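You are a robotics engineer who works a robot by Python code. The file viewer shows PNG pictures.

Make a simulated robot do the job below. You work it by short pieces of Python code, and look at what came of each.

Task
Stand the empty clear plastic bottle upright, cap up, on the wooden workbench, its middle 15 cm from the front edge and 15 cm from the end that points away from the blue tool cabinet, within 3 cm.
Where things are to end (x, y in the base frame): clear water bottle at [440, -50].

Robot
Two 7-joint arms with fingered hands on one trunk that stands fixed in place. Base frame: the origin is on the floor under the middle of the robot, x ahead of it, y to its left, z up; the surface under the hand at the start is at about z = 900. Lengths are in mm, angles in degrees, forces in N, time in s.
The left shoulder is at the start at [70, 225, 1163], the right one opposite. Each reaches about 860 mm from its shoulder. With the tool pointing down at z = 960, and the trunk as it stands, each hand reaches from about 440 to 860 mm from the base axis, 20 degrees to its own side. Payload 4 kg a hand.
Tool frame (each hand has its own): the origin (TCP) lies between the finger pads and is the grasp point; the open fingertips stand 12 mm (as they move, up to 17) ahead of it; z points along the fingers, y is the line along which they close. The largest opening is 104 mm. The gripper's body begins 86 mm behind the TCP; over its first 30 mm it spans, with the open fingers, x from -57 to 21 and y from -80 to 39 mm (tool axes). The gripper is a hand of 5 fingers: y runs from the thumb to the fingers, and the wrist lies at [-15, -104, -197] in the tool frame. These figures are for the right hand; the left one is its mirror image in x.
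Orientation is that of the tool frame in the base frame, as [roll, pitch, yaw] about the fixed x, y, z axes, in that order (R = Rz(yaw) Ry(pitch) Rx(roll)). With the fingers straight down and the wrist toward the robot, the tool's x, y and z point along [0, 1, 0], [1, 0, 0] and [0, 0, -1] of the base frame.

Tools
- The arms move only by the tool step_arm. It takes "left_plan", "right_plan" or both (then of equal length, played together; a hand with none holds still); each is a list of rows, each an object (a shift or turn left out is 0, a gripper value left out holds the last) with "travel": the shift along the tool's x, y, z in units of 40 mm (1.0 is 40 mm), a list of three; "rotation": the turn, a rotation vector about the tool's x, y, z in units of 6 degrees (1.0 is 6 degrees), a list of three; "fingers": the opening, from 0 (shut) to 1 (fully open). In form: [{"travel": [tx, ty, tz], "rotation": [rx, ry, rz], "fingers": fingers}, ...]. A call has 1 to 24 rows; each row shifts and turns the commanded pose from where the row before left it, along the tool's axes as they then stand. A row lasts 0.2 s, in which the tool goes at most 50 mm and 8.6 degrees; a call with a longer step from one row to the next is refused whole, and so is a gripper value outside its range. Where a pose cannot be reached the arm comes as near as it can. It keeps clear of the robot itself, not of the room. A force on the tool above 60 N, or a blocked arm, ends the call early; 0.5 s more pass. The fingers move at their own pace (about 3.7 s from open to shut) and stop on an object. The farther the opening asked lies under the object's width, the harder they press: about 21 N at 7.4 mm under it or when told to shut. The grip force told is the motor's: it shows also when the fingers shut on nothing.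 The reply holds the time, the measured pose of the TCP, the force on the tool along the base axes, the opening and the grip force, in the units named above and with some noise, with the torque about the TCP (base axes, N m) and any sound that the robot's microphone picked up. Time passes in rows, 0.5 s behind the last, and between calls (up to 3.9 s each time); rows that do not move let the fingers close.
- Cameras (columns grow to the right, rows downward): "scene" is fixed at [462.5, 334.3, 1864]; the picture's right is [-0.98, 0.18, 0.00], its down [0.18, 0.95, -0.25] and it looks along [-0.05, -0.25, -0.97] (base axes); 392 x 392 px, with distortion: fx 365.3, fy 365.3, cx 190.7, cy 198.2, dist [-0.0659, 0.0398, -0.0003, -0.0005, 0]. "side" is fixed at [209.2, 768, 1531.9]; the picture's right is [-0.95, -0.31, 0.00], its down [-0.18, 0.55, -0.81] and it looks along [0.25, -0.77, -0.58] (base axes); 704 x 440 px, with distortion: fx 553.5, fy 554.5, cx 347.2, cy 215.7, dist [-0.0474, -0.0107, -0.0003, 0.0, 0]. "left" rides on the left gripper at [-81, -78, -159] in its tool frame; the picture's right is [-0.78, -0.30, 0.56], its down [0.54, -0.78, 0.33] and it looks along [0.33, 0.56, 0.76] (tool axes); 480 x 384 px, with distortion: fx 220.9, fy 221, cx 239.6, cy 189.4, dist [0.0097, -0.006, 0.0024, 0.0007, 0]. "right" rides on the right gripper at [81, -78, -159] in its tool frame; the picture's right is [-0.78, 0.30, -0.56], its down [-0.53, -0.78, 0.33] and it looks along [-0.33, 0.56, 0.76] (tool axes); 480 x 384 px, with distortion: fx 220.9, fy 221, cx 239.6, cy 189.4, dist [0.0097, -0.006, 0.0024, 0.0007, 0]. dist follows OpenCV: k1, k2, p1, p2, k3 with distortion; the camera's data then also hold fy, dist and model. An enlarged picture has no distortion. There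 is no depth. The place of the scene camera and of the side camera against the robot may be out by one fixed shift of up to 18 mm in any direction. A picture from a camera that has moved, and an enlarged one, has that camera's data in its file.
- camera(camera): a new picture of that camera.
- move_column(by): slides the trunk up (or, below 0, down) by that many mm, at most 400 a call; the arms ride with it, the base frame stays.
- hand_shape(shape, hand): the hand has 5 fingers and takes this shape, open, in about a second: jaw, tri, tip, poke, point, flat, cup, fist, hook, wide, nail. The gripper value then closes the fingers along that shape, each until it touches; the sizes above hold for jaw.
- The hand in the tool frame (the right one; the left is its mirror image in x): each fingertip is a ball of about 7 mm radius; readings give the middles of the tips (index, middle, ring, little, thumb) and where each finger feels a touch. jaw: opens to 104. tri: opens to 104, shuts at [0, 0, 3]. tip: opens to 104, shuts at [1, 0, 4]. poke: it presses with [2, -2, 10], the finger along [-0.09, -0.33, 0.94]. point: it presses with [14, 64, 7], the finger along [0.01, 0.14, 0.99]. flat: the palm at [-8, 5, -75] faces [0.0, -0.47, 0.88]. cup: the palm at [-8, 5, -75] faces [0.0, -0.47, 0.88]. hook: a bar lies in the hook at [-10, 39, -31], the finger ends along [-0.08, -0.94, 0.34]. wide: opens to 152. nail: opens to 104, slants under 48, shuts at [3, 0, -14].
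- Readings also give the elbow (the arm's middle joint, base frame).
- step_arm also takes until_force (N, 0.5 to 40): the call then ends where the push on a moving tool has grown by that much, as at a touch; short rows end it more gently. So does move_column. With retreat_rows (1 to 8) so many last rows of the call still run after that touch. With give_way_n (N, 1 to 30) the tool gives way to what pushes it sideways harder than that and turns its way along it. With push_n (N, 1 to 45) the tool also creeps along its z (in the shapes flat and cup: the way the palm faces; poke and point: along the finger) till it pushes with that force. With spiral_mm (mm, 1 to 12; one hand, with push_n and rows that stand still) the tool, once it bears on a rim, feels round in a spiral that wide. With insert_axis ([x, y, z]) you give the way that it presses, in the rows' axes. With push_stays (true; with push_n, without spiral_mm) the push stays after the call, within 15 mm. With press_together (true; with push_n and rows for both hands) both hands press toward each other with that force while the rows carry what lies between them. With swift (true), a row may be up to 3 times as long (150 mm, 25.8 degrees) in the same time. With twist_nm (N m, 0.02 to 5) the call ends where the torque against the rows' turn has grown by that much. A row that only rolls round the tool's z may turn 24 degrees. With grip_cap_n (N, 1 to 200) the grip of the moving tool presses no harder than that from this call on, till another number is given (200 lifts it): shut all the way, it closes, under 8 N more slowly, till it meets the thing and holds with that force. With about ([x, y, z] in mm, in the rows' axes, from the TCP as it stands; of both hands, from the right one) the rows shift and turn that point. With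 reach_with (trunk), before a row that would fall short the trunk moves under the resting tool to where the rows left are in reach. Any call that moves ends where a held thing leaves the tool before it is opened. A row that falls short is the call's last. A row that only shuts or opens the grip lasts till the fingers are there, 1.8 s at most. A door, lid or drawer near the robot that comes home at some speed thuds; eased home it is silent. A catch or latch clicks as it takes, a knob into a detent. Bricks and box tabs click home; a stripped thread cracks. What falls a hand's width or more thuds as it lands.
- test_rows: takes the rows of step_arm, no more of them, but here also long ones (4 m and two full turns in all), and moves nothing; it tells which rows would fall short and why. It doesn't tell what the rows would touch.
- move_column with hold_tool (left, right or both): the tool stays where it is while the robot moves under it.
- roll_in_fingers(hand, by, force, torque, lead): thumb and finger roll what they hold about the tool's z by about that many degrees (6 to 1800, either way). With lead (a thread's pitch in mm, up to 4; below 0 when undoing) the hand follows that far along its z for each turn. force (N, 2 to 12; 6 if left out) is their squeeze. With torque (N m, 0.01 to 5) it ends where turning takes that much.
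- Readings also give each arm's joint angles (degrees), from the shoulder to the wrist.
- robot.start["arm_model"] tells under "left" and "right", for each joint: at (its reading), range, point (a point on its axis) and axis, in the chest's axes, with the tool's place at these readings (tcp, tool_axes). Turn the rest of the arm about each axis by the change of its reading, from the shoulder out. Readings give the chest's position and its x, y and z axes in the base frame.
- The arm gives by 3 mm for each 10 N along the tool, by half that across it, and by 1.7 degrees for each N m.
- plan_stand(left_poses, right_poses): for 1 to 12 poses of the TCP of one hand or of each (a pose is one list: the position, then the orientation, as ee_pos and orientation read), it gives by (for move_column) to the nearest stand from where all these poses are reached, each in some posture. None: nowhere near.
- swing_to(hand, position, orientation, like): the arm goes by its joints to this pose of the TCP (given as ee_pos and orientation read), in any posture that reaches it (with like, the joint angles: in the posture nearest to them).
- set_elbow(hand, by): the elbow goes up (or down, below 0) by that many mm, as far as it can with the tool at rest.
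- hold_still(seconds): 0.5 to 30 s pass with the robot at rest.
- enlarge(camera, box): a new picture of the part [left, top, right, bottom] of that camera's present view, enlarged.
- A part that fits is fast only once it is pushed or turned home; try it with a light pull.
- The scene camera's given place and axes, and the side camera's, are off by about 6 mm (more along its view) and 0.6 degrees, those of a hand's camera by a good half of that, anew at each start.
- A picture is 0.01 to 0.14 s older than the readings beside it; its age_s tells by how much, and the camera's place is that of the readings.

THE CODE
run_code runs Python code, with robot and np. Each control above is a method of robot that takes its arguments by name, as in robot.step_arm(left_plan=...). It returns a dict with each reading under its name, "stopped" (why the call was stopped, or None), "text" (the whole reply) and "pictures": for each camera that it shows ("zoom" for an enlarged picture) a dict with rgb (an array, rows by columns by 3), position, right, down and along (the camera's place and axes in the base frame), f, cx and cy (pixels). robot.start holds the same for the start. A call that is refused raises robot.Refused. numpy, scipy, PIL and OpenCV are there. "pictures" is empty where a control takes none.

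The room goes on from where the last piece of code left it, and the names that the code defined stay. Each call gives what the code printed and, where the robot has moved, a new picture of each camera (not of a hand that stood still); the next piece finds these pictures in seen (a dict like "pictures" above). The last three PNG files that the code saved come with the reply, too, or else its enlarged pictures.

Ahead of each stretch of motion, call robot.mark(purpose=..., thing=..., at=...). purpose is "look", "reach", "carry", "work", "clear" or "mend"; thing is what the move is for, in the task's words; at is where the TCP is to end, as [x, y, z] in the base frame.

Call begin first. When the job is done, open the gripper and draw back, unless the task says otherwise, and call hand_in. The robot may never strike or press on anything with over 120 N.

Request:
begin()

```text
The code runs in /workdir/runs/start0.
time: 0.0
left_ee_pos: [531.1, 262.6, 1186.4]
left_orientation: [179.9, 0.0, 90.2]
left_force: [0.6, 0.9, 0.0]
left_torque: [0.04, -0.03, -0.03]
left_finger_gap: 103.9
left_grasp_force: 0.1
left_shape: jaw
left_fingertips: [[-5.6, 58.3, 3.1], [10.9, 58.8, 3.9], [27.7, 59.9, -0.1], [44.1, 56.6, -18.8], [-0.1, -59.7, 2.8]]
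left_joint angles: [82.6, 43.7, -35.1, 104.7, 62.9, -115.2, 39.6]
left_elbow: [317.9, 444.1, 1148.6]
right_ee_pos: [504.3, -149.5, 1167.2]
right_orientation: [-179.9, 0.0, 90.1]
right_force: [-0.1, 0.2, 0.1]
right_torque: [0.02, 0.0, -0.01]
right_finger_gap: 103.4
right_grasp_force: 0.1
right_shape: jaw
right_fingertips: [[6.1, 58.1, 3.1], [-12.0, 59.0, 3.2], [-27.6, 58.7, 0.3], [-43.1, 56.8, -19.3], [-0.1, -59.6, 2.2]]
right_joint angles: [88.7, 35.1, -48.6, 112.3, 65.6, -115.2, 60.2]
right_elbow: [350.0, -402.7, 1169.4]
trunk travel left (down, up): [-658.0, 282.0]
chest position: [-0.1, 0.8, 1162.6]
chest axes: [[1.0, 0.0004, -0.0002], [-0.0004, 1.0, 0.0], [0.0002, 0.0, 1.0]]
at 0 s; pictures: scene, right, left, side
```

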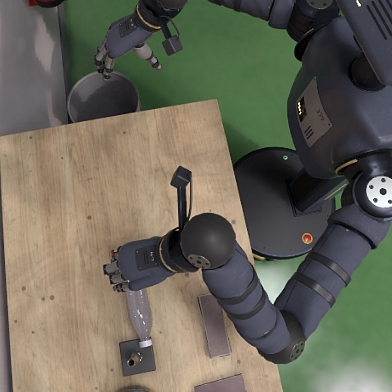

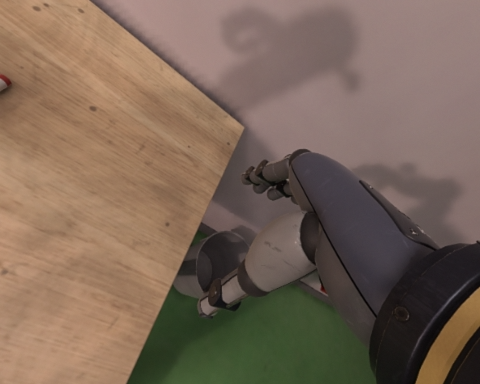

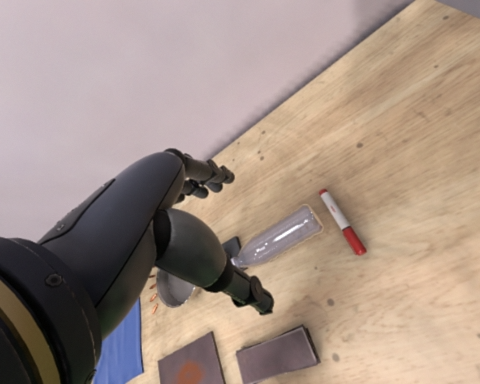

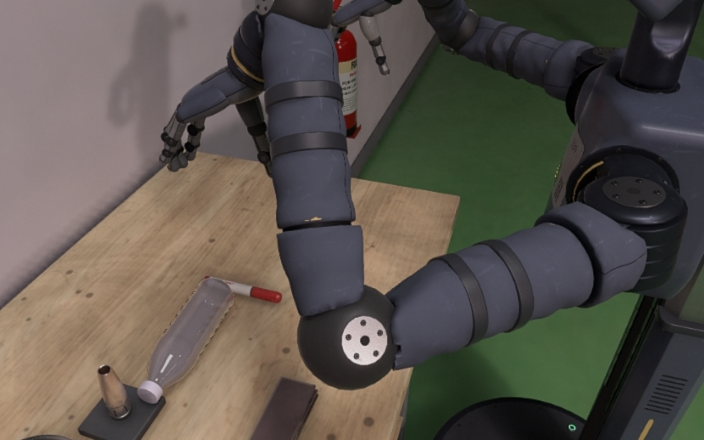

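```python
import json
print(robot.start.keys())
print(json.dumps(robot.start["arm_model"], default=str))
for k,v in robot.start['pictures'].items():
    print(k,{a:b for a,b in v.items() if a!='rgb'})
z1=robot.enlarge(camera='side',box=[100,250,300,440])
z2=robot.enlarge(camera='scene',box=[80,260,190,380])
z3=robot.enlarge(camera='left',box=[210,160,380,300])
for z in (z1,z2,z3):
    print({a:(b if a!='rgb' else b.shape) for a,b in z['pictures']['zoom'].items()})
```

```text
dict_keys(['stopped', 'text', 'time', 'left_ee_pos', 'left_orientation', 'left_force', 'left_torque', 'left_finger_gap', 'left_grasp_force', 'left_shape', 'left_fingertips', 'left_joint angles', 'left_elbow', 'right_ee_pos', 'right_orientation', 'right_force', 'right_torque', 'right_finger_gap', 'right_grasp_force', 'right_shape', 'right_fingertips', 'right_joint angles', 'right_elbow', 'trunk travel left (down, up)', 'chest position', 'chest axes', 'pictures', 'arm_model'])
{"left": {"at": [82.55, 43.71, -35.06, 104.73, 62.94, -115.17, 39.65], "range": [[-66.0, 170.0], [-23.0, 147.0], [-147.0, 147.0], [2.0, 144.0], [-164.0, 164.0], [-115.0, 115.0], [-172.0, 172.0]], "point": [[69.8, 154.9, 0.1], [69.8, 224.9, 0.1], [140.7, 293.4, -9.2], [316.3, 444.7, -15.6], [362.5, 398.7, 61.8], [426.0, 276.9, 221.8], [459.1, 277.0, 177.9]], "axis": [[0.0, -1.0, 0.0], [0.1294, 0.0, 0.9916], [-0.7168, -0.691, 0.0935], [0.4865, -0.5916, -0.6429], [-0.3008, 0.5774, -0.759], [-0.5091, -0.7702, -0.3841], [-0.6019, -0.0004, 0.7986]], "slides": [false, false, false, false, false, false, false], "tcp": [530.4, 262.0, 24.5], "tool_axes": [[-0.0005, 1.0, 0.0001], [1.0, 0.0005, 0.0001], [0.0001, 0.0001, -1.0]]}, "right": {"at": [88.7, 35.08, -48.6, 112.3, 65.6, -115.17, 60.24], "range": [[-66.0, 170.0], [-23.0, 147.0], [-147.0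, 147.0], [2.0, 144.0], [-164.0, 164.0], [-115.0, 115.0], [-172.0, 172.0]], "point": [[69.8, -155.1, 0.1], [69.8, -225.1, 0.1], [150.8, -281.9, -1.8], [348.7, -402.4, 7.0], [377.3, -330.4, 72.1], [398.8, -164.7, 200.6], [431.9, -164.7, 156.7]], "axis": [[0.0, -1.0, 0.0], [-0.0225, 0.0, -0.9997], [0.8182, -0.5747, -0.0185], [-0.3631, -0.5413, 0.7584], [0.102, 0.786, 0.6098], [0.6935, -0.4956, 0.5229], [0.6021, 0.0002, -0.7984]], "slides": [false, false, false, false, false, false, false], "tcp": [503.3, -149.7, 3.4], "tool_axes": [[-0.0008, 1.0, -0.0003], [1.0, 0.0008, 0.0004], [0.0004, -0.0003, -1.0]]}}
scene {'position': array([ 462.5,  334.3, 1864. ]), 'right': array([-0.9828,  0.1845,  0.    ]), 'down': array([ 0.1785,  0.9507, -0.2536]), 'along': array([-0.0468, -0.2492, -0.9673]), 'f': 365.3, 'cx': 190.7, 'cy': 198.2, 'fy': 365.3, 'dist': array([-0.0659,  0.0398, -0.0003, -0.0005,  0.    ]), 'model': 'radial', 'age_s': 0.068}
right {'position': array([ 424. ,  -67.7, 1325.9]), 'right': array([ 0.2978, -0.7751,  0.5573]), 'down': array([-0.7752, -0.537 , -0.3326]), 'along': array([ 0.557 , -0.3329, -0.7608]), 'f': 220.9, 'cx': 239.6, 'cy': 189.4, 'fy': 221.0, 'dist': array([ 0.0097, -0.006 ,  0.0024,  0.0007,  0.    ]), 'model': 'radial', 'age_s': 0.028}
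left {'position': array([ 453.6,  181.3, 1346.4]), 'right': array([-0.2948, -0.7769, -0.5564]), 'down': array([-0.7777,  0.5334, -0.3326]), 'along': array([ 0.5553,  0.3346, -0.7614]), 'f': 220.9, 'cx': 239.6, 'cy': 189.4, 'fy': 221.0, 'dist': array([ 0.0097, -0.006 ,  0.0024,  0.0007,  0.    ]), 'model': 'radial', 'age_s': 0.022}
side {'position': array([ 209.2,  768. , 1531.9]), 'right': array([-0.9503, -0.3115,  0.    ]), 'down': array([-0.1812,  0.553 , -0.8132]), 'along': array([ 0.2533, -0.7728, -0.5819]), 'f': 553.5, 'cx': 347.2, 'cy': 215.7, 'fy': 554.5, 'dist': array([-0.0474, -0.0107, -0.0003,  0.    ,  0.    ]), 'model': 'radial', 'age_s': 0.07}
{'position': array([ 209.2,  768. , 1531.9]), 'right': array([-0.9503, -0.3115,  0.    ]), 'down': array([-0.1812,  0.553 , -0.8132]), 'along': array([ 0.2533, -0.7728, -0.5819]), 'f': 1258.8, 'cx': 692.3, 'cy': -78.0, 'age_s': 0.07, 'rgb': (442, 704, 3)}
{'position': array([ 462.5,  334.3, 1864. ]), 'right': array([-0.9828,  0.1845,  0.    ]), 'down': array([ 0.1785,  0.9507, -0.2536]), 'along': array([-0.0468, -0.2492, -0.9673]), 'f': 1161.4, 'cx': 376.2, 'cy': -196.9, 'age_s': 0.068, 'rgb': (392, 392, 3)}
{'position': array([ 453.6,  181.3, 1346.4]), 'right': array([-0.2948, -0.7769, -0.5564]), 'down': array([-0.7777,  0.5334, -0.3326]), 'along': array([ 0.5553,  0.3346, -0.7614]), 'f': 608.1, 'cx': 88.1, 'cy': 81.2, 'age_s': 0.022, 'rgb': (384, 480, 3)}
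at 0 s; pictures: 002_zoom.png, 003_zoom.png, 004_zoom.png
```

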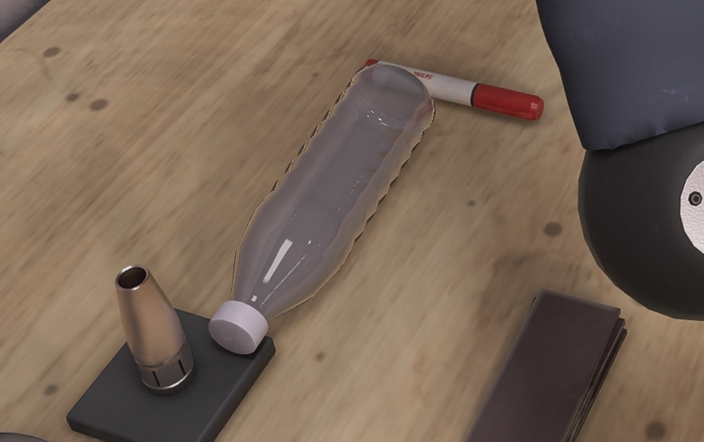

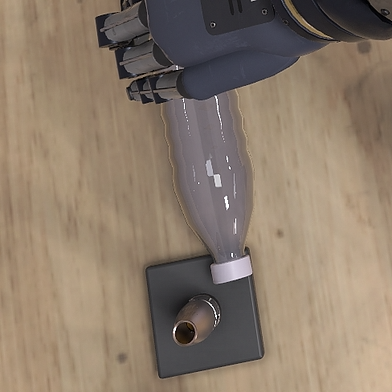

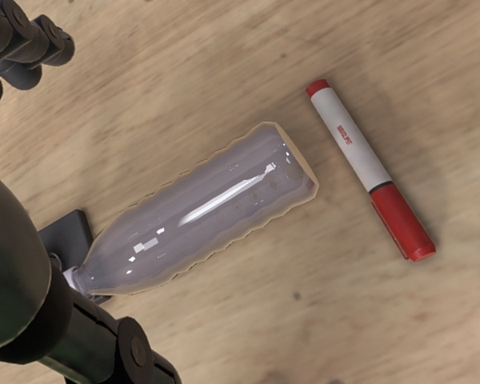

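```python
import cv2
from PIL import Image
from scipy.spatial.transform import Rotation as Rot
np.set_printoptions(precision=2,suppress=True)
def ray(c,u,v):
    if 'dist' in c:
        K=np.array([[c['f'],0,c['cx']],[0,c.get('fy',c['f']),c['cy']],[0,0,1]])
        x,y=cv2.undistortPoints(np.array([[[u,v]]],float),K,np.array(c['dist'],float))[0,0]
    else:
        x,y=(u-c['cx'])/c['f'],(v-c['cy'])/c['f']
    d=np.array(c['along'])+x*np.array(c['right'])+y*np.array(c['down'])
    return np.array(c['position'],float),d/np.linalg.norm(d)
def onz(c,u,v,z):
    p,d=ray(c,u,v); return p+d*(z-p[2])/d[2]
def proj(c,P):
    P=np.atleast_2d(P).astype(float)-c['position']
    Q=np.stack([P@c['right'],P@c['down'],P@c['along']],1)
    K=np.array([[c['f'],0,c['cx']],[0,c.get('fy',c['f']),c['cy']],[0,0,1]])
    return cv2.projectPoints(Q,np.zeros(3),np.zeros(3),K,np.array(c.get('dist',np.zeros(5)),float))[0][:,0]
def tri(obs):
    A=np.zeros((3,3));b=np.zeros(3);rs=[]
    for c,u,v in obs:
        p,d=ray(c,u,v);M=np.eye(3)-np.outer(d,d);A+=M;b+=M@p;rs.append((p,M))
    X=np.linalg.solve(A,b)
    return X,[round(float(np.linalg.norm(M@(X-p))),1) for p,M in rs]
S=robot.start['pictures']
Zs,Zc,Zl=[z['pictures']['zoom'] for z in (z1,z2,z3)]
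print('cap',tri([(Zs,239,327),(Zc,231,269)]))
print('marker end1',tri([(Zs,541,108),(Zl,424,256)]))
print('marker mid',tri([(Zs,473,94),(Zl,382,188)]))
print('marker end2',tri([(Zs,368,68),(Zl,315,83)]))
print('bottle base',tri([(Zs,397,97),(Zl,294,156)]))
print('nozzle tip',tri([(Zs,132,276),(Zc,184,331)]))
for z in (900,930):
    print(z,'base L',onz(Zl,294,156,z),onz(Zl,270,122,z),onz(Zl,316,196,z),'neck',onz(Zl,78,279,z))
    print('cap scene',onz(Zc,231,269,z),'cap side',onz(Zs,239,327,z))
print('corner',tri([(S['scene'],217,99),(S['side'],460,197)]))
print(onz(S['scene'],217,99,900),onz(S['side'],460,197,900))
print(onz(S['scene'],0,137,900),onz(S['scene'],282,390,900), onz(S['right'],244,128,900),onz(S['right'],127,383,900),onz(S['side'],400,439,900))
Image.fromarray(S['scene']['rgb']).resize((1176,1176),Image.LANCZOS).save('a.png')
Image.fromarray(S['left']['rgb']).resize((1200,960),Image.LANCZOS).save('b.png')
```

```text
cap (array([589.46, 428.11, 936.75]), [1.4, 1.4])
marker end1 (array([510.33, 201.05, 921.97]), [5.1, 5.1])
marker mid (array([559.24, 201.2 , 920.82]), [2.4, 2.4])
marker end2 (array([643.63, 200.69, 922.04]), [3.5, 3.5])
bottle base (array([597.82, 236.61, 939.29]), [3.5, 3.5])
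nozzle tip (array([ 618.86,  455.25, 1001.7 ]), [0.7, 0.7])
900 base L [615.73 243.1  900.  ] [648.55 246.13 900.  ] [582.41 243.6  900.  ] neck [613.01 451.63 900.  ]
cap scene [595.67 432.69 900.  ] cap side [611.63 406.4  900.  ]
930 base L [604.83 238.95 930.  ] [635.44 241.78 930.  ] [573.76 239.42 930.  ] neck [602.3  433.46 930.  ]
cap scene [591.52 429.63 930.  ] cap side [592.52 423.57 930.  ]
corner (array([ 283.86, -193.57,  907.8 ]), [1.3, 1.3])
[ 283.62 -197.31  900.  ] [ 283.69 -206.57  900.  ]
[ 925.71 -196.46  900.  ] [286.15 602.32 900.  ] [ 928.55 -196.61  900.  ] [ 338.82 -197.5   900.  ] [270.3  367.62 900.  ]
at 0 s; pictures: a.png, b.png
```

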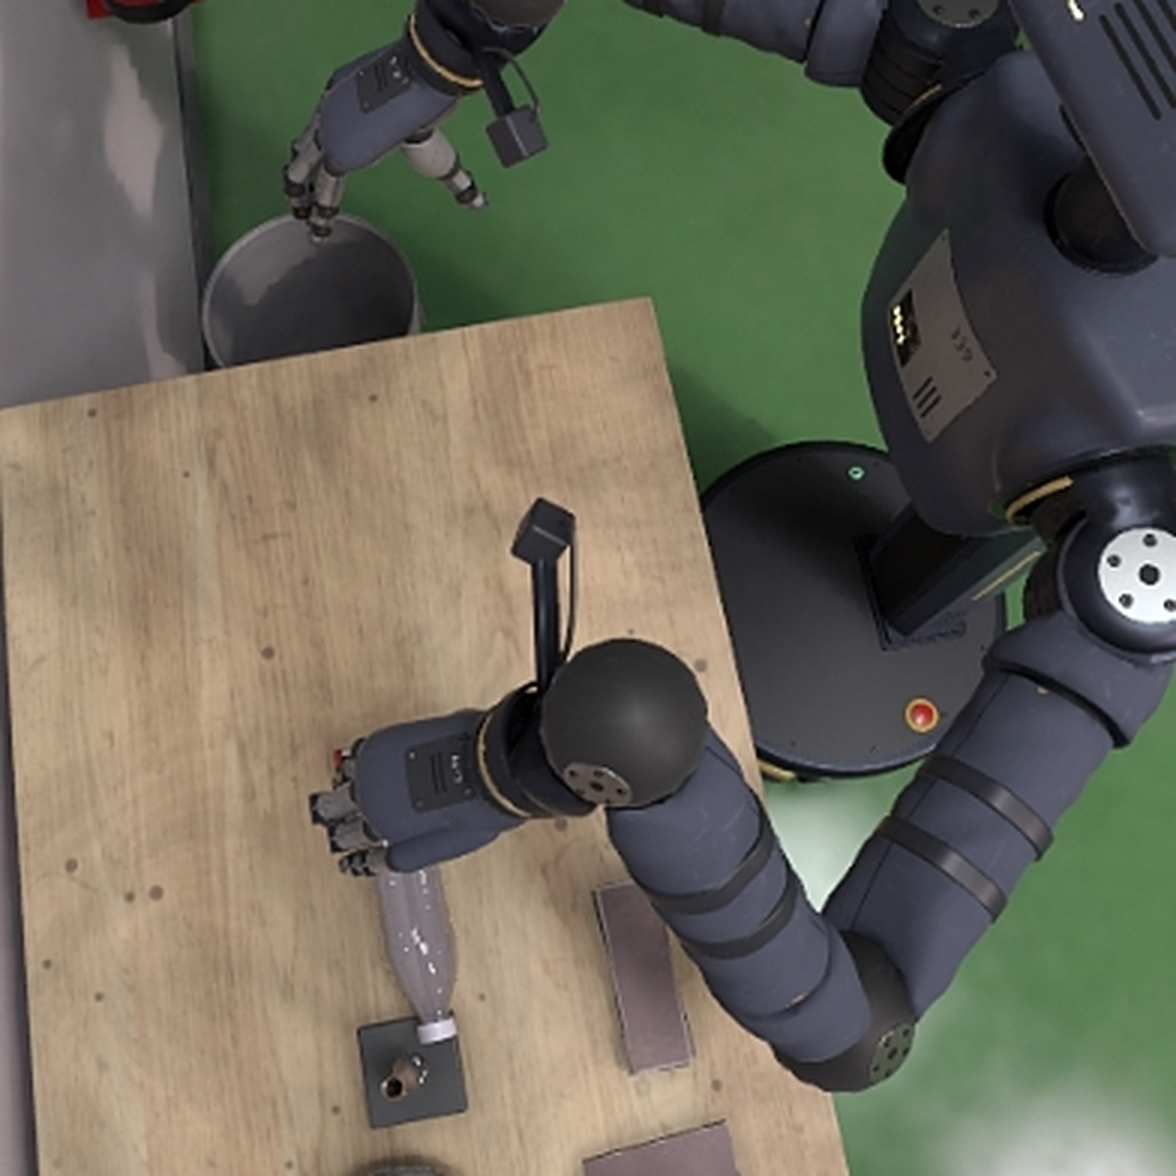

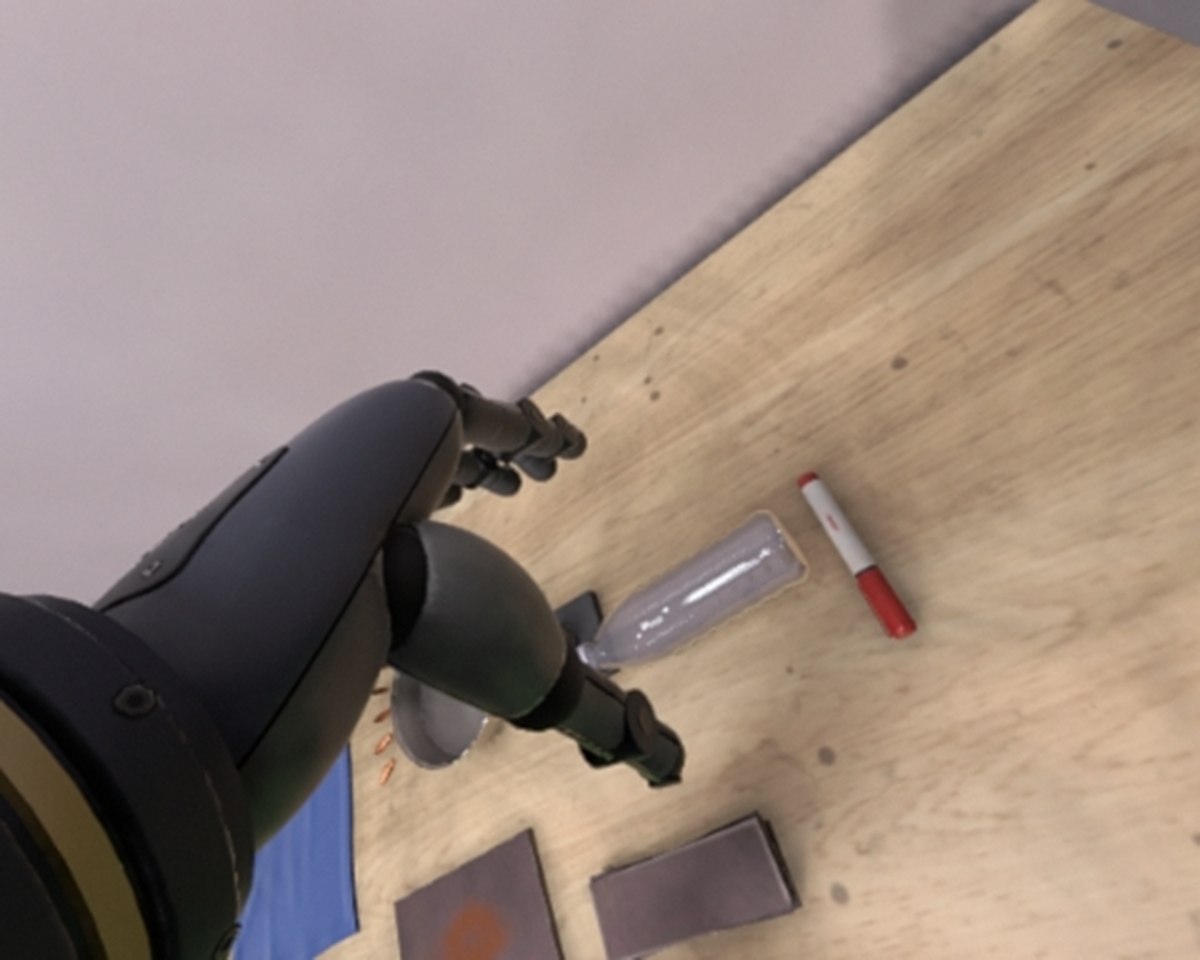

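```python
def ortho(c,z,x0=250,x1=950,y0=-250,y1=650,s=1.0):
    xs=np.arange(x1,x0,-1/s);ys=np.arange(y1,y0,-1/s)
    X,Y=np.meshgrid(xs,ys,indexing='ij')
    P=np.stack([X.ravel(),Y.ravel(),np.full(X.size,z)],1)
    uv=proj(c,P).reshape(X.shape+(2,)).astype(np.float32)
    im=cv2.remap(np.ascontiguousarray(c['rgb']),uv[...,0],uv[...,1],cv2.INTER_CUBIC)
    for x in range(300,x1,100):
        for y in range(-200,y1,100):
            cv2.drawMarker(im,(int((y1-y)*s),int((x1-x)*s)),(0,0,255),cv2.MARKER_CROSS,8,1)
    return im
ims=[ortho(S[k],900) for k in ('scene','side','left','right')]
Image.fromarray(np.vstack([np.hstack(ims[:2]),np.hstack(ims[2:])])).save('a.png')
```

```text
at 0 s; pictures: a.png
```

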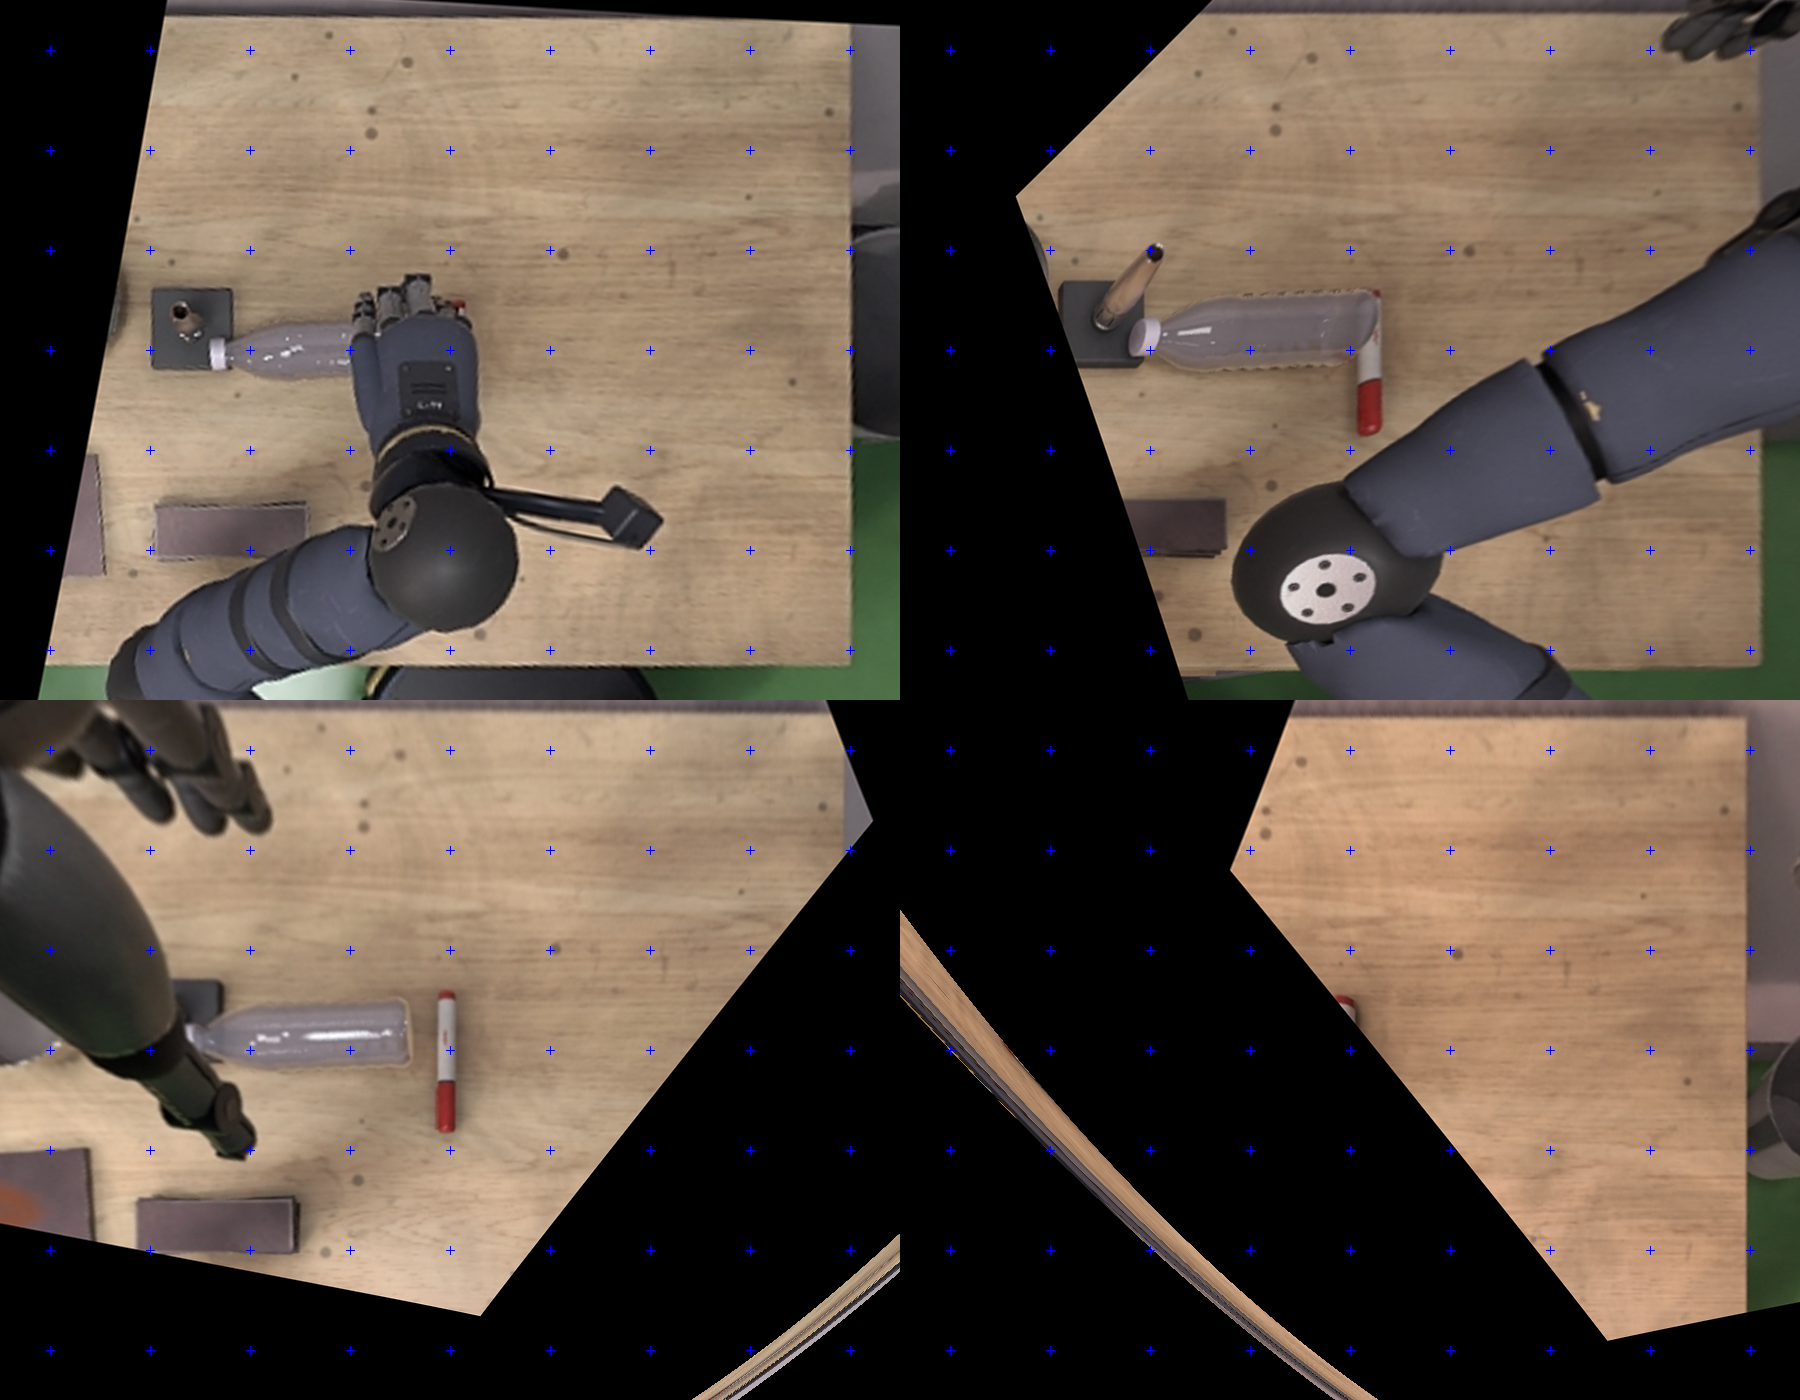

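```python
from scipy.optimize import least_squares
from scipy.spatial.transform import Slerp
AM=robot.start['arm_model']['left']
q0=np.array(AM['at']);PT=np.array(AM['point']);AX=np.array(AM['axis']);RG=np.array(AM['range'])
chest=np.array(robot.start['chest position'])
def fk(q):
    R=np.eye(3);t=np.zeros(3);pts=[]
    for i in range(7):
        pts.append(R@PT[i]+t+chest)
        Ri=Rot.from_rotvec(AX[i]/np.linalg.norm(AX[i])*np.radians(q[i]-q0[i])).as_matrix()
        t=R@(PT[i]-Ri@PT[i])+t;R=R@Ri
    return R@np.array(AM['tcp'])+t+chest,R@np.array(AM['tool_axes']).T,np.array(pts)
def ik(p,R,qs,w=0.02):
    def f(q):
        pp,RR,_=fk(q)
        return np.r_[pp-p,np.degrees(Rot.from_matrix(RR@R.T).as_rotvec())*4,w*(q-qs)]
    r=least_squares(f,np.clip(qs,RG[:,0]+.5,RG[:,1]-.5),bounds=(RG[:,0],RG[:,1]))
    return r.x,np.linalg.norm(r.fun[:6])
def rot(ax,a): return Rot.from_euler(ax,a,degrees=True).as_matrix()
R0=np.array([[0,1,0],[1,0,0],[0,0,-1.]])
def Rgrasp(tilt,yaw=0,roll=0): return rot('z',yaw)@rot('y',roll)@rot('x',-tilt)@R0
def Rplace(tilt,az): # az: azimuth of the fingers
    return rot('z',az-90)@rot('x',90)@rot('x',-tilt)@R0
for tilt in (10,20,30):
    Rg=Rgrasp(tilt); qg,e=ik(np.array([600,325,930.]),Rg,q0)
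    print('tilt',tilt,'z',Rg[:,2],qg,round(e,1),fk(qg)[2][[3,5]].ravel())
    for az in (20,0,-20,-40,-60,-90):
        Rp=Rplace(tilt,az); q=qg.copy();em=0
        sl=Slerp([0,1],Rot.from_matrix([Rg,Rp]))
        for s in np.linspace(0,1,8):
            p=np.array([600,325,1000.])*(1-s)+s*np.array([440,-50,995.])
            q,e=ik(p,sl(s).as_matrix(),q);em=max(em,e)
        print('  az',az,'turn',round(np.degrees(Rot.from_matrix(Rp@Rg.T).magnitude())),q,round(em,1),'elbow,wrist',fk(q)[2][[3,5]].ravel().round(),'cam',(p+Rp@[-81,-78,-159]).round())
```

```text
tilt 10 z [ 0.   -0.17 -0.98] [ 44.31  54.64 -33.22  97.36  58.03 -71.21  29.59] 0.0 [ 221.3   488.55 1031.37  495.65  374.   1121.73]
  az 20 turn 109 [  65.4     8.89  -99.19  129.12  -20.08 -104.06    2.26] 0.0 elbow,wrist [ 368.  257. 1023.  224.  -18. 1044.] cam [253. -35. 943.]
  az 0 turn 120 [ 52.52  25.67 -86.66 136.59 -19.65 -71.17 -12.22] 0.0 elbow,wrist [ 313.  351.  977.  248.   54. 1044.] cam [269.  28. 943.]
  az -20 turn 132 [ 48.03  38.94 -75.5  135.77  -0.55 -37.5  -26.98] 0.0 elbow,wrist [ 273.  418.  987.  295.  114. 1044.] cam [306.  82. 943.]
  az -40 turn 145 [ 68.87  47.27 -91.22 126.97  24.18  -4.71 -39.31] 0.0 elbow,wrist [ 292.  455. 1076.  360.  153. 1044.] cam [359. 119. 943.]
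  az -60 turn 159 [  89.63   42.96 -111.77  112.81   13.     27.83  -22.52] 0.0 elbow,wrist [ 324.  437. 1154.  434.  168. 1044.] cam [422. 137. 943.]
  az -90 turn 180 [  40.25   11.37  -29.37   85.75  115.31  -99.16 -149.11] 0.0 elbow,wrist [ 293.  281.  926.  544.  142. 1044.] cam [518. 121. 943.]
tilt 20 z [ 0.   -0.34 -0.94] [ 37.89  52.5  -23.21  94.07  65.05 -69.4   25.17] 0.0 [ 211.42  482.78 1010.56  495.65  406.55 1110.31]
  az 20 turn 109 [  62.61    9.86  -90.1   130.81  -10.46 -102.48    1.55] 0.0 elbow,wrist [ 361.  263. 1012.  235.  -14. 1077.] cam [247. -37. 973.]
  az 0 turn 120 [ 50.74  23.87 -77.34 137.49  -4.14 -74.09 -16.55] 0.0 elbow,wrist [ 312.  341.  970.  260.   54. 1077.] cam [263.  28. 973.]
  az -20 turn 132 [ 46.39  35.44 -66.17 136.06  21.48 -46.43 -38.69] 0.0 elbow,wrist [ 278.  402.  976.  306.  110. 1077.] cam [300.  84. 973.]
  az -40 turn 145 [ 47.05  40.55 -59.7  127.07  72.42 -33.76 -86.17] 0.0 elbow,wrist [ 268.  427.  992.  369.  146. 1077.] cam [354. 124. 973.]
  az -60 turn 159 [  35.47   26.05  -36.41  113.13   99.12  -65.82 -121.42] 0.0 elbow,wrist [ 258.  360.  926.  440.  158. 1077.] cam [419. 142. 973.]
  az -90 turn 180 [  83.48   30.84 -100.39   85.71  164.    -70.16  172.  ] 47.1 elbow,wrist [ 361.  378. 1126.  545.  140. 1049.] cam [518. 127. 973.]
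tilt 30 z [ 0.   -0.5  -0.87] [ 32.09  46.76 -11.03  90.2   69.59 -71.51  19.63] 0.0 [ 207.92  463.55  979.27  495.66  436.62 1093.41]
  az 20 turn 109 [  59.46   10.16  -80.54  131.32   -0.53 -101.47    0.3 ] 0.0 elbow,wrist [ 354.  265.  999.  251.   -8. 1107.] cam [ 246.  -38. 1004.]
  az 0 turn 120 [ 49.29  21.15 -68.07 136.6   10.46 -78.33 -20.01] 0.0 elbow,wrist [ 313.  328.  963.  277.   54. 1107.] cam [ 262.   28. 1004.]
  az -20 turn 132 [ 43.68  29.33 -55.77 134.33  37.38 -58.94 -46.41] 0.0 elbow,wrist [ 282.  373.  957.  322.  104. 1107.] cam [ 299.   84. 1004.]
  az -40 turn 145 [ 39.24  28.89 -43.5  125.32  72.17 -58.64 -83.38] 0.0 elbow,wrist [ 268.  373.  943.  382.  135. 1107.] cam [ 354.  124. 1004.]
  az -60 turn 159 [  37.71   19.52  -32.56  111.9    91.91  -78.59 -109.31] 0.0 elbow,wrist [ 276.  326.  924.  449.  144. 1107.] cam [ 418.  143. 1004.]
  az -90 turn 180 [  45.44    5.63  -26.92   87.27  102.27 -109.56 -130.47] 0.0 elbow,wrist [ 317.  249.  944.  544.  113. 1107.] cam [ 518.  128. 1004.]
at 0 s; pictures: none, as the robot has not moved
```

```python
def pose(r): return np.array(r['left_ee_pos'],float),Rot.from_euler('xyz',r['left_orientation'],degrees=True).as_matrix()
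def rows(p,R,wps):
    out=[]
    for w in wps:
        d={'travel':(R.T@(w[0]-p)/40).tolist(),'rotation':(np.degrees(Rot.from_matrix(R.T@w[1]).as_rotvec())/6).tolist()}
        if len(w)>2 and w[2] is not None: d['fingers']=float(w[2])
        out.append(d);p,R=w[0],w[1]
    return out
def ease(n,a=0.25,b=0.25):
    t=(np.arange(n)+.5)/n
    v=np.minimum(1,np.minimum(t/a if a else 1,(1-t)/b if b else 1))*np.ones(n)
    return np.cumsum(v)/v.sum()
def bez(P,s):
    P=[np.array(x,float) for x in P]
    while len(P)>1: P=[a*(1-s)+b*s for a,b in zip(P,P[1:])]
    return P[0]
def path(P,Ra,Rb,n,a=.25,b=.25):
    sl=Slerp([0,1],Rot.from_matrix([Ra,Rb]))
    return [(bez(P,s),sl(min(s,1)).as_matrix()) for s in ease(n,a,b)]
def show(r):
    print('\n'.join(l for l in r['text'].split('\n') if not l.startswith('right_')))
p,R=pose(robot.start)
Rg=Rgrasp(20,1.5);pg=np.array([600,325,934.]);pre=pg-Rg[:,2]*85
Rp=Rplace(20,-35);pp=np.array([440,-50,991.])
W=[(pre,Rg),(pg,Rg),(pg+[0,-10,90],Rg)]+path([pg+[0,-10,90],[560,150,1070],pp+[0,0,35]],Rg,Rp,12,0,0)+[(pp,Rp),(pp-Rp[:,2]*60,Rp),(pp-Rp[:,2]*60+[0,80,60],Rp)]
print(robot.test_rows(left_plan=rows(p,R,W))['text'])
```

```text
every row is in reach
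left fingertips at the last pose, as now bent (base frame): [[360.0, 14.0, 1066.0], [365.0, 10.0, 1082.0], [366.0, 8.0, 1099.0], [357.0, 17.0, 1120.0], [428.0, 109.0, 1072.0]]
at 0 s; pictures: scene, side
```

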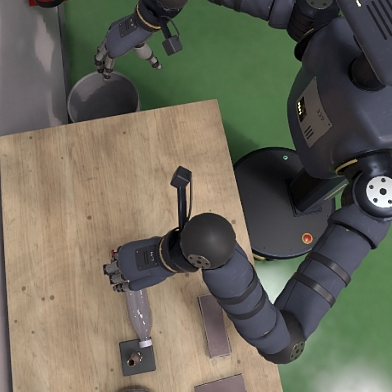

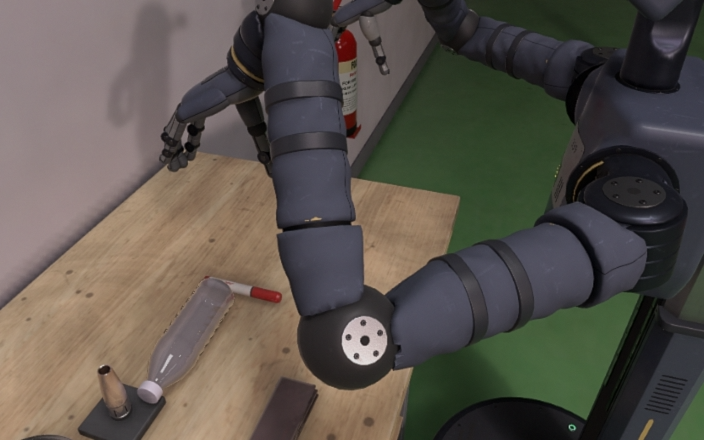

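```python
robot.mark(purpose='reach',thing='clear plastic bottle',at=pg.tolist())
pre=pg-Rg[:,2]*75
W=path([p,pre+[-5,0,70],pre],R,Rg,9)
r=robot.step_arm(left_plan=rows(p,R,W));show(r)
```

```text
time: 2.2
left_ee_pos: [598.2, 349.9, 1005.4]
left_orientation: [-179.7, 19.9, 91.4]
left_force: [-1.0, -0.3, -1.0]
left_torque: [-0.01, 0.01, 0.0]
left_finger_gap: 103.9
left_grasp_force: 0.1
left_shape: jaw
left_fingertips: [[-5.6, 58.3, 3.1], [10.9, 58.8, 3.9], [27.7, 59.9, -0.1], [44.1, 56.6, -18.8], [-0.1, -59.7, 2.8]]
left_joint angles: [51.5, 60.2, -31.7, 92.8, 74.3, -72.4, 27.4]
left_elbow: [215.4, 505.4, 1067.7]
left joints allow a turn about the tool's z of: [100.0, -150.0]
trunk travel left (down, up): [-658.0, 282.0]
chest position: [-0.1, 0.9, 1162.1]
chest axes: [[1.0, 0.0, -0.0001], [0.0, 1.0, -0.0001], [0.0001, 0.0001, 1.0]]
at 2 s; pictures: scene, left, side
```

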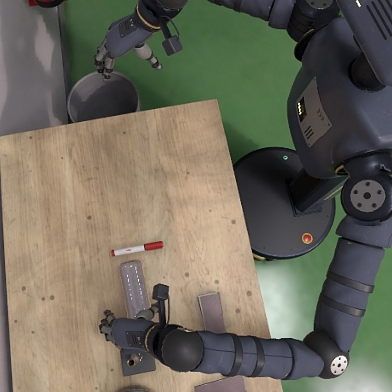

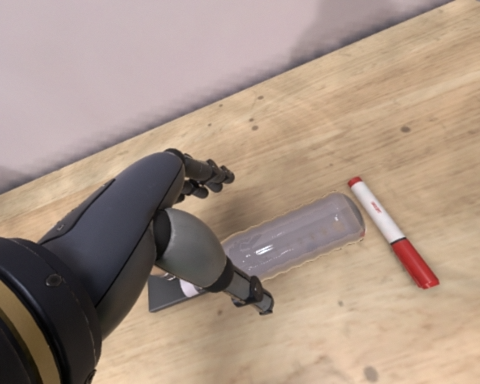

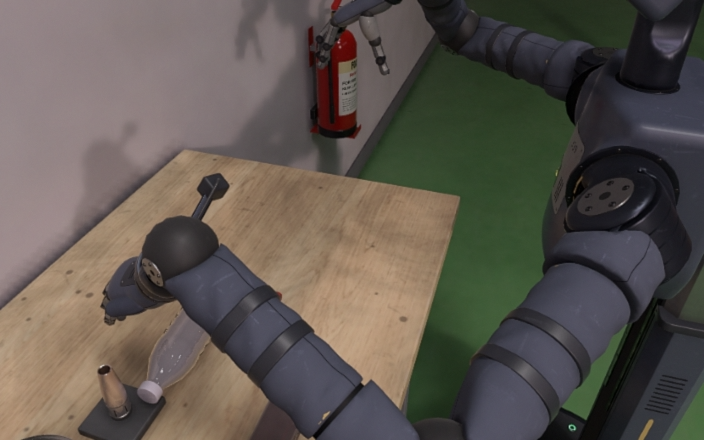

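```python
L1=robot.enlarge(camera='left',box=[160,150,400,340])['pictures']['zoom']
C1=robot.enlarge(camera='scene',box=[90,235,180,325])['pictures']['zoom']
PROF=[(0,26),(6,29.5),(50,29.5),(95,29.5),(140,29.5),(190,15),(204,15)]
def overlay(c,b,a,prof=None,sc=2):
    im=cv2.resize(np.ascontiguousarray(c['rgb']),None,fx=sc,fy=sc,interpolation=cv2.INTER_CUBIC)
    a=np.array(a,float);a/=np.linalg.norm(a);u=np.cross(a,[1,0.1,0.2]);u/=np.linalg.norm(u);v=np.cross(a,u)
    for h,rad in prof or PROF:
        t=np.linspace(0,2*np.pi,60)[:,None]
        uv=(proj(c,b+a*h+rad*(np.cos(t)*u+np.sin(t)*v))+.5)*sc-.5
        cv2.polylines(im,[uv.round().astype(np.int32)],True,(0,255,0),1,cv2.LINE_AA)
    return im
b0=np.array([603,234,929.5]);a0=np.array([-6.5,196,0])
Image.fromarray(overlay(L1,b0,a0)).save('a.png');Image.fromarray(overlay(C1,b0,a0)).save('b.png');Image.fromarray(overlay(Zl,b0,a0)).save('c.png')
```

```text
at 2 s; pictures: a.png, b.png, c.png
```

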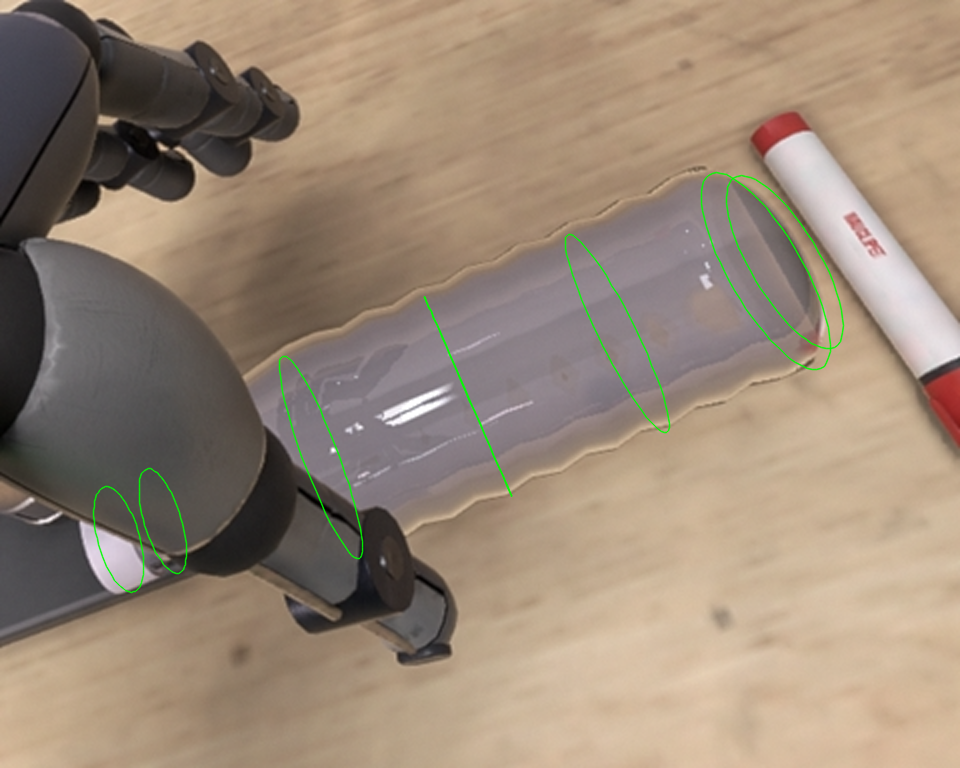

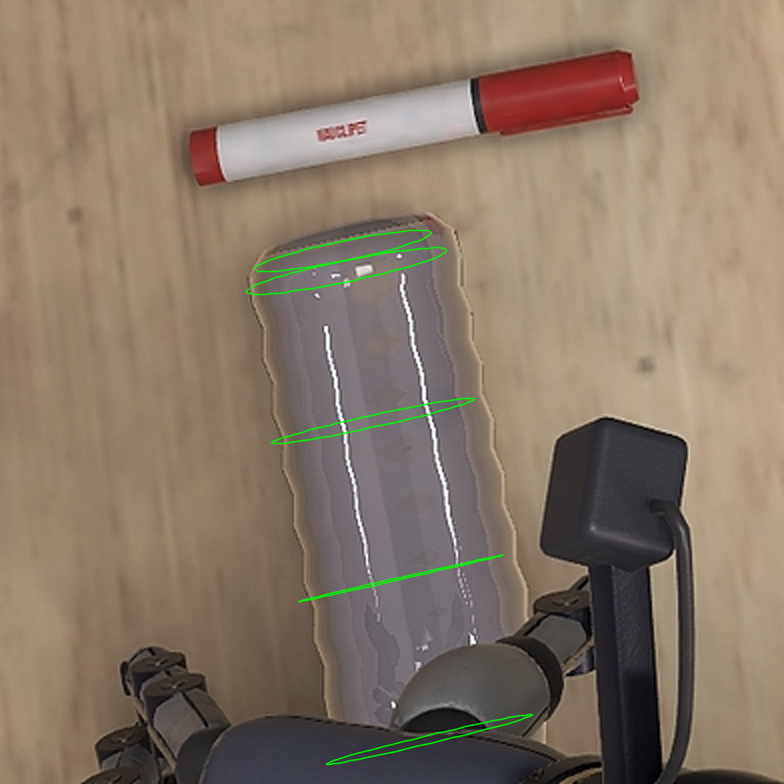

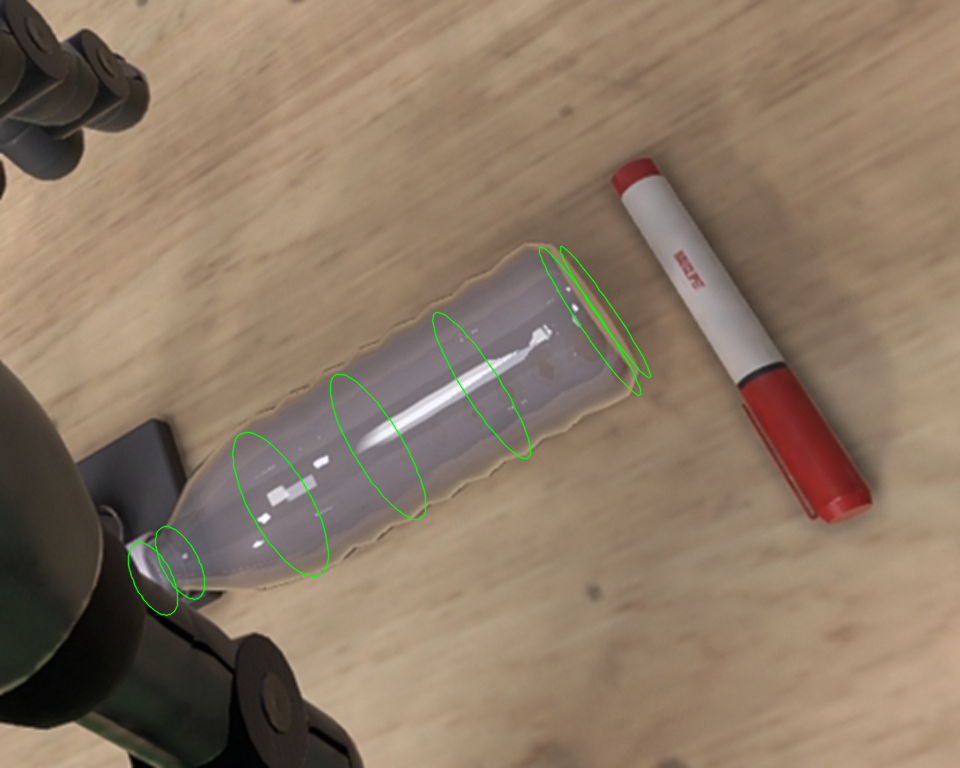

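```python
pg=np.array([600.5,326,934.])
p,R=pre,Rg
W=[(a,b,f) for (a,b),f in zip(path([p,pg],R,Rg,6,.2,.45),[.95,.9,.85,.8,.76,.72])]
W+=[(pg,Rg,0.0)]
r=robot.step_arm(left_plan=rows(p,R,W),grip_cap_n=8);show(r)
```

```text
time: 5.4
left_ee_pos: [600.0, 325.2, 935.8]
left_orientation: [-179.8, 19.9, 91.3]
left_force: [-0.4, 0.6, 0.0]
left_torque: [0.02, 0.02, 0.0]
left_finger_gap: 54.3
left_grasp_force: 7.8
left_shape: jaw
left_fingertips: [[-5.8, 34.6, 4.4], [11.0, 33.7, 4.7], [26.7, 30.2, -0.6], [43.3, 32.4, -12.3], [-1.0, -36.9, 3.2]]
left_touch: [[-5.3, 29.3, 5.1], [10.3, 28.2, 2.7], [27.6, 25.5, -1.1], -, [0.4, -31.8, 4.4]]
left_joint angles: [43.6, 58.3, -33.6, 94.8, 69.0, -64.3, 29.8]
left_elbow: [209.5, 499.6, 1041.1]
left joints allow a turn about the tool's z of: [110.0, -150.0]
trunk travel left (down, up): [-658.0, 282.0]
chest position: [-0.0, 0.9, 1162.1]
chest axes: [[1.0, 0.0, -0.0003], [0.0, 1.0, -0.0001], [0.0003, 0.0001, 1.0]]
at 5 s; pictures: scene, left, side
```

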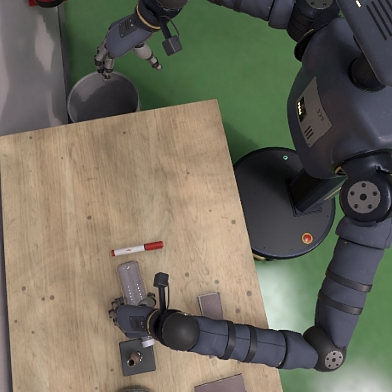

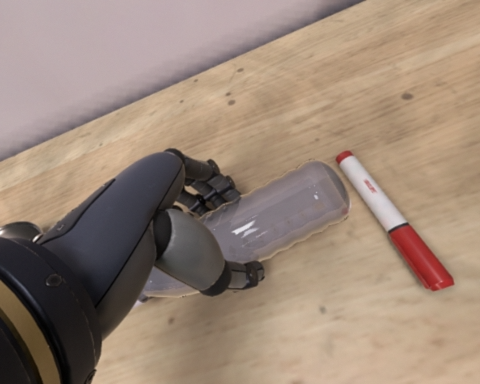

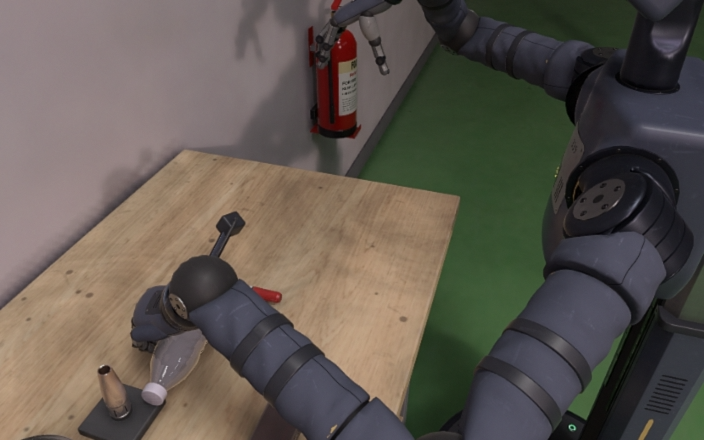

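```python
rg=r
L2=robot.enlarge(camera='left',box=[130,130,370,320])['pictures']['zoom']
C2=robot.enlarge(camera='scene',box=[85,250,195,360])['pictures']['zoom']
S2=robot.enlarge(camera='side',box=[100,250,300,440])['pictures']['zoom']
a1=rot('z',5.5)@[0,1,0];b1=np.array([599,326,930.5])-90*a1
PROF=[(0,27),(6,30.5),(50,30.5),(95,30.5),(140,30.5),(190,15.5),(204,15.5)]
Image.fromarray(overlay(L2,b1,a1)).save('a.png');Image.fromarray(overlay(C2,b1+[-3,-5,0],a1)).save('b.png');Image.fromarray(overlay(S2,b1+[-5,-7,0],a1)).save('c.png')
```

```text
at 5 s; pictures: a.png, b.png, c.png
```

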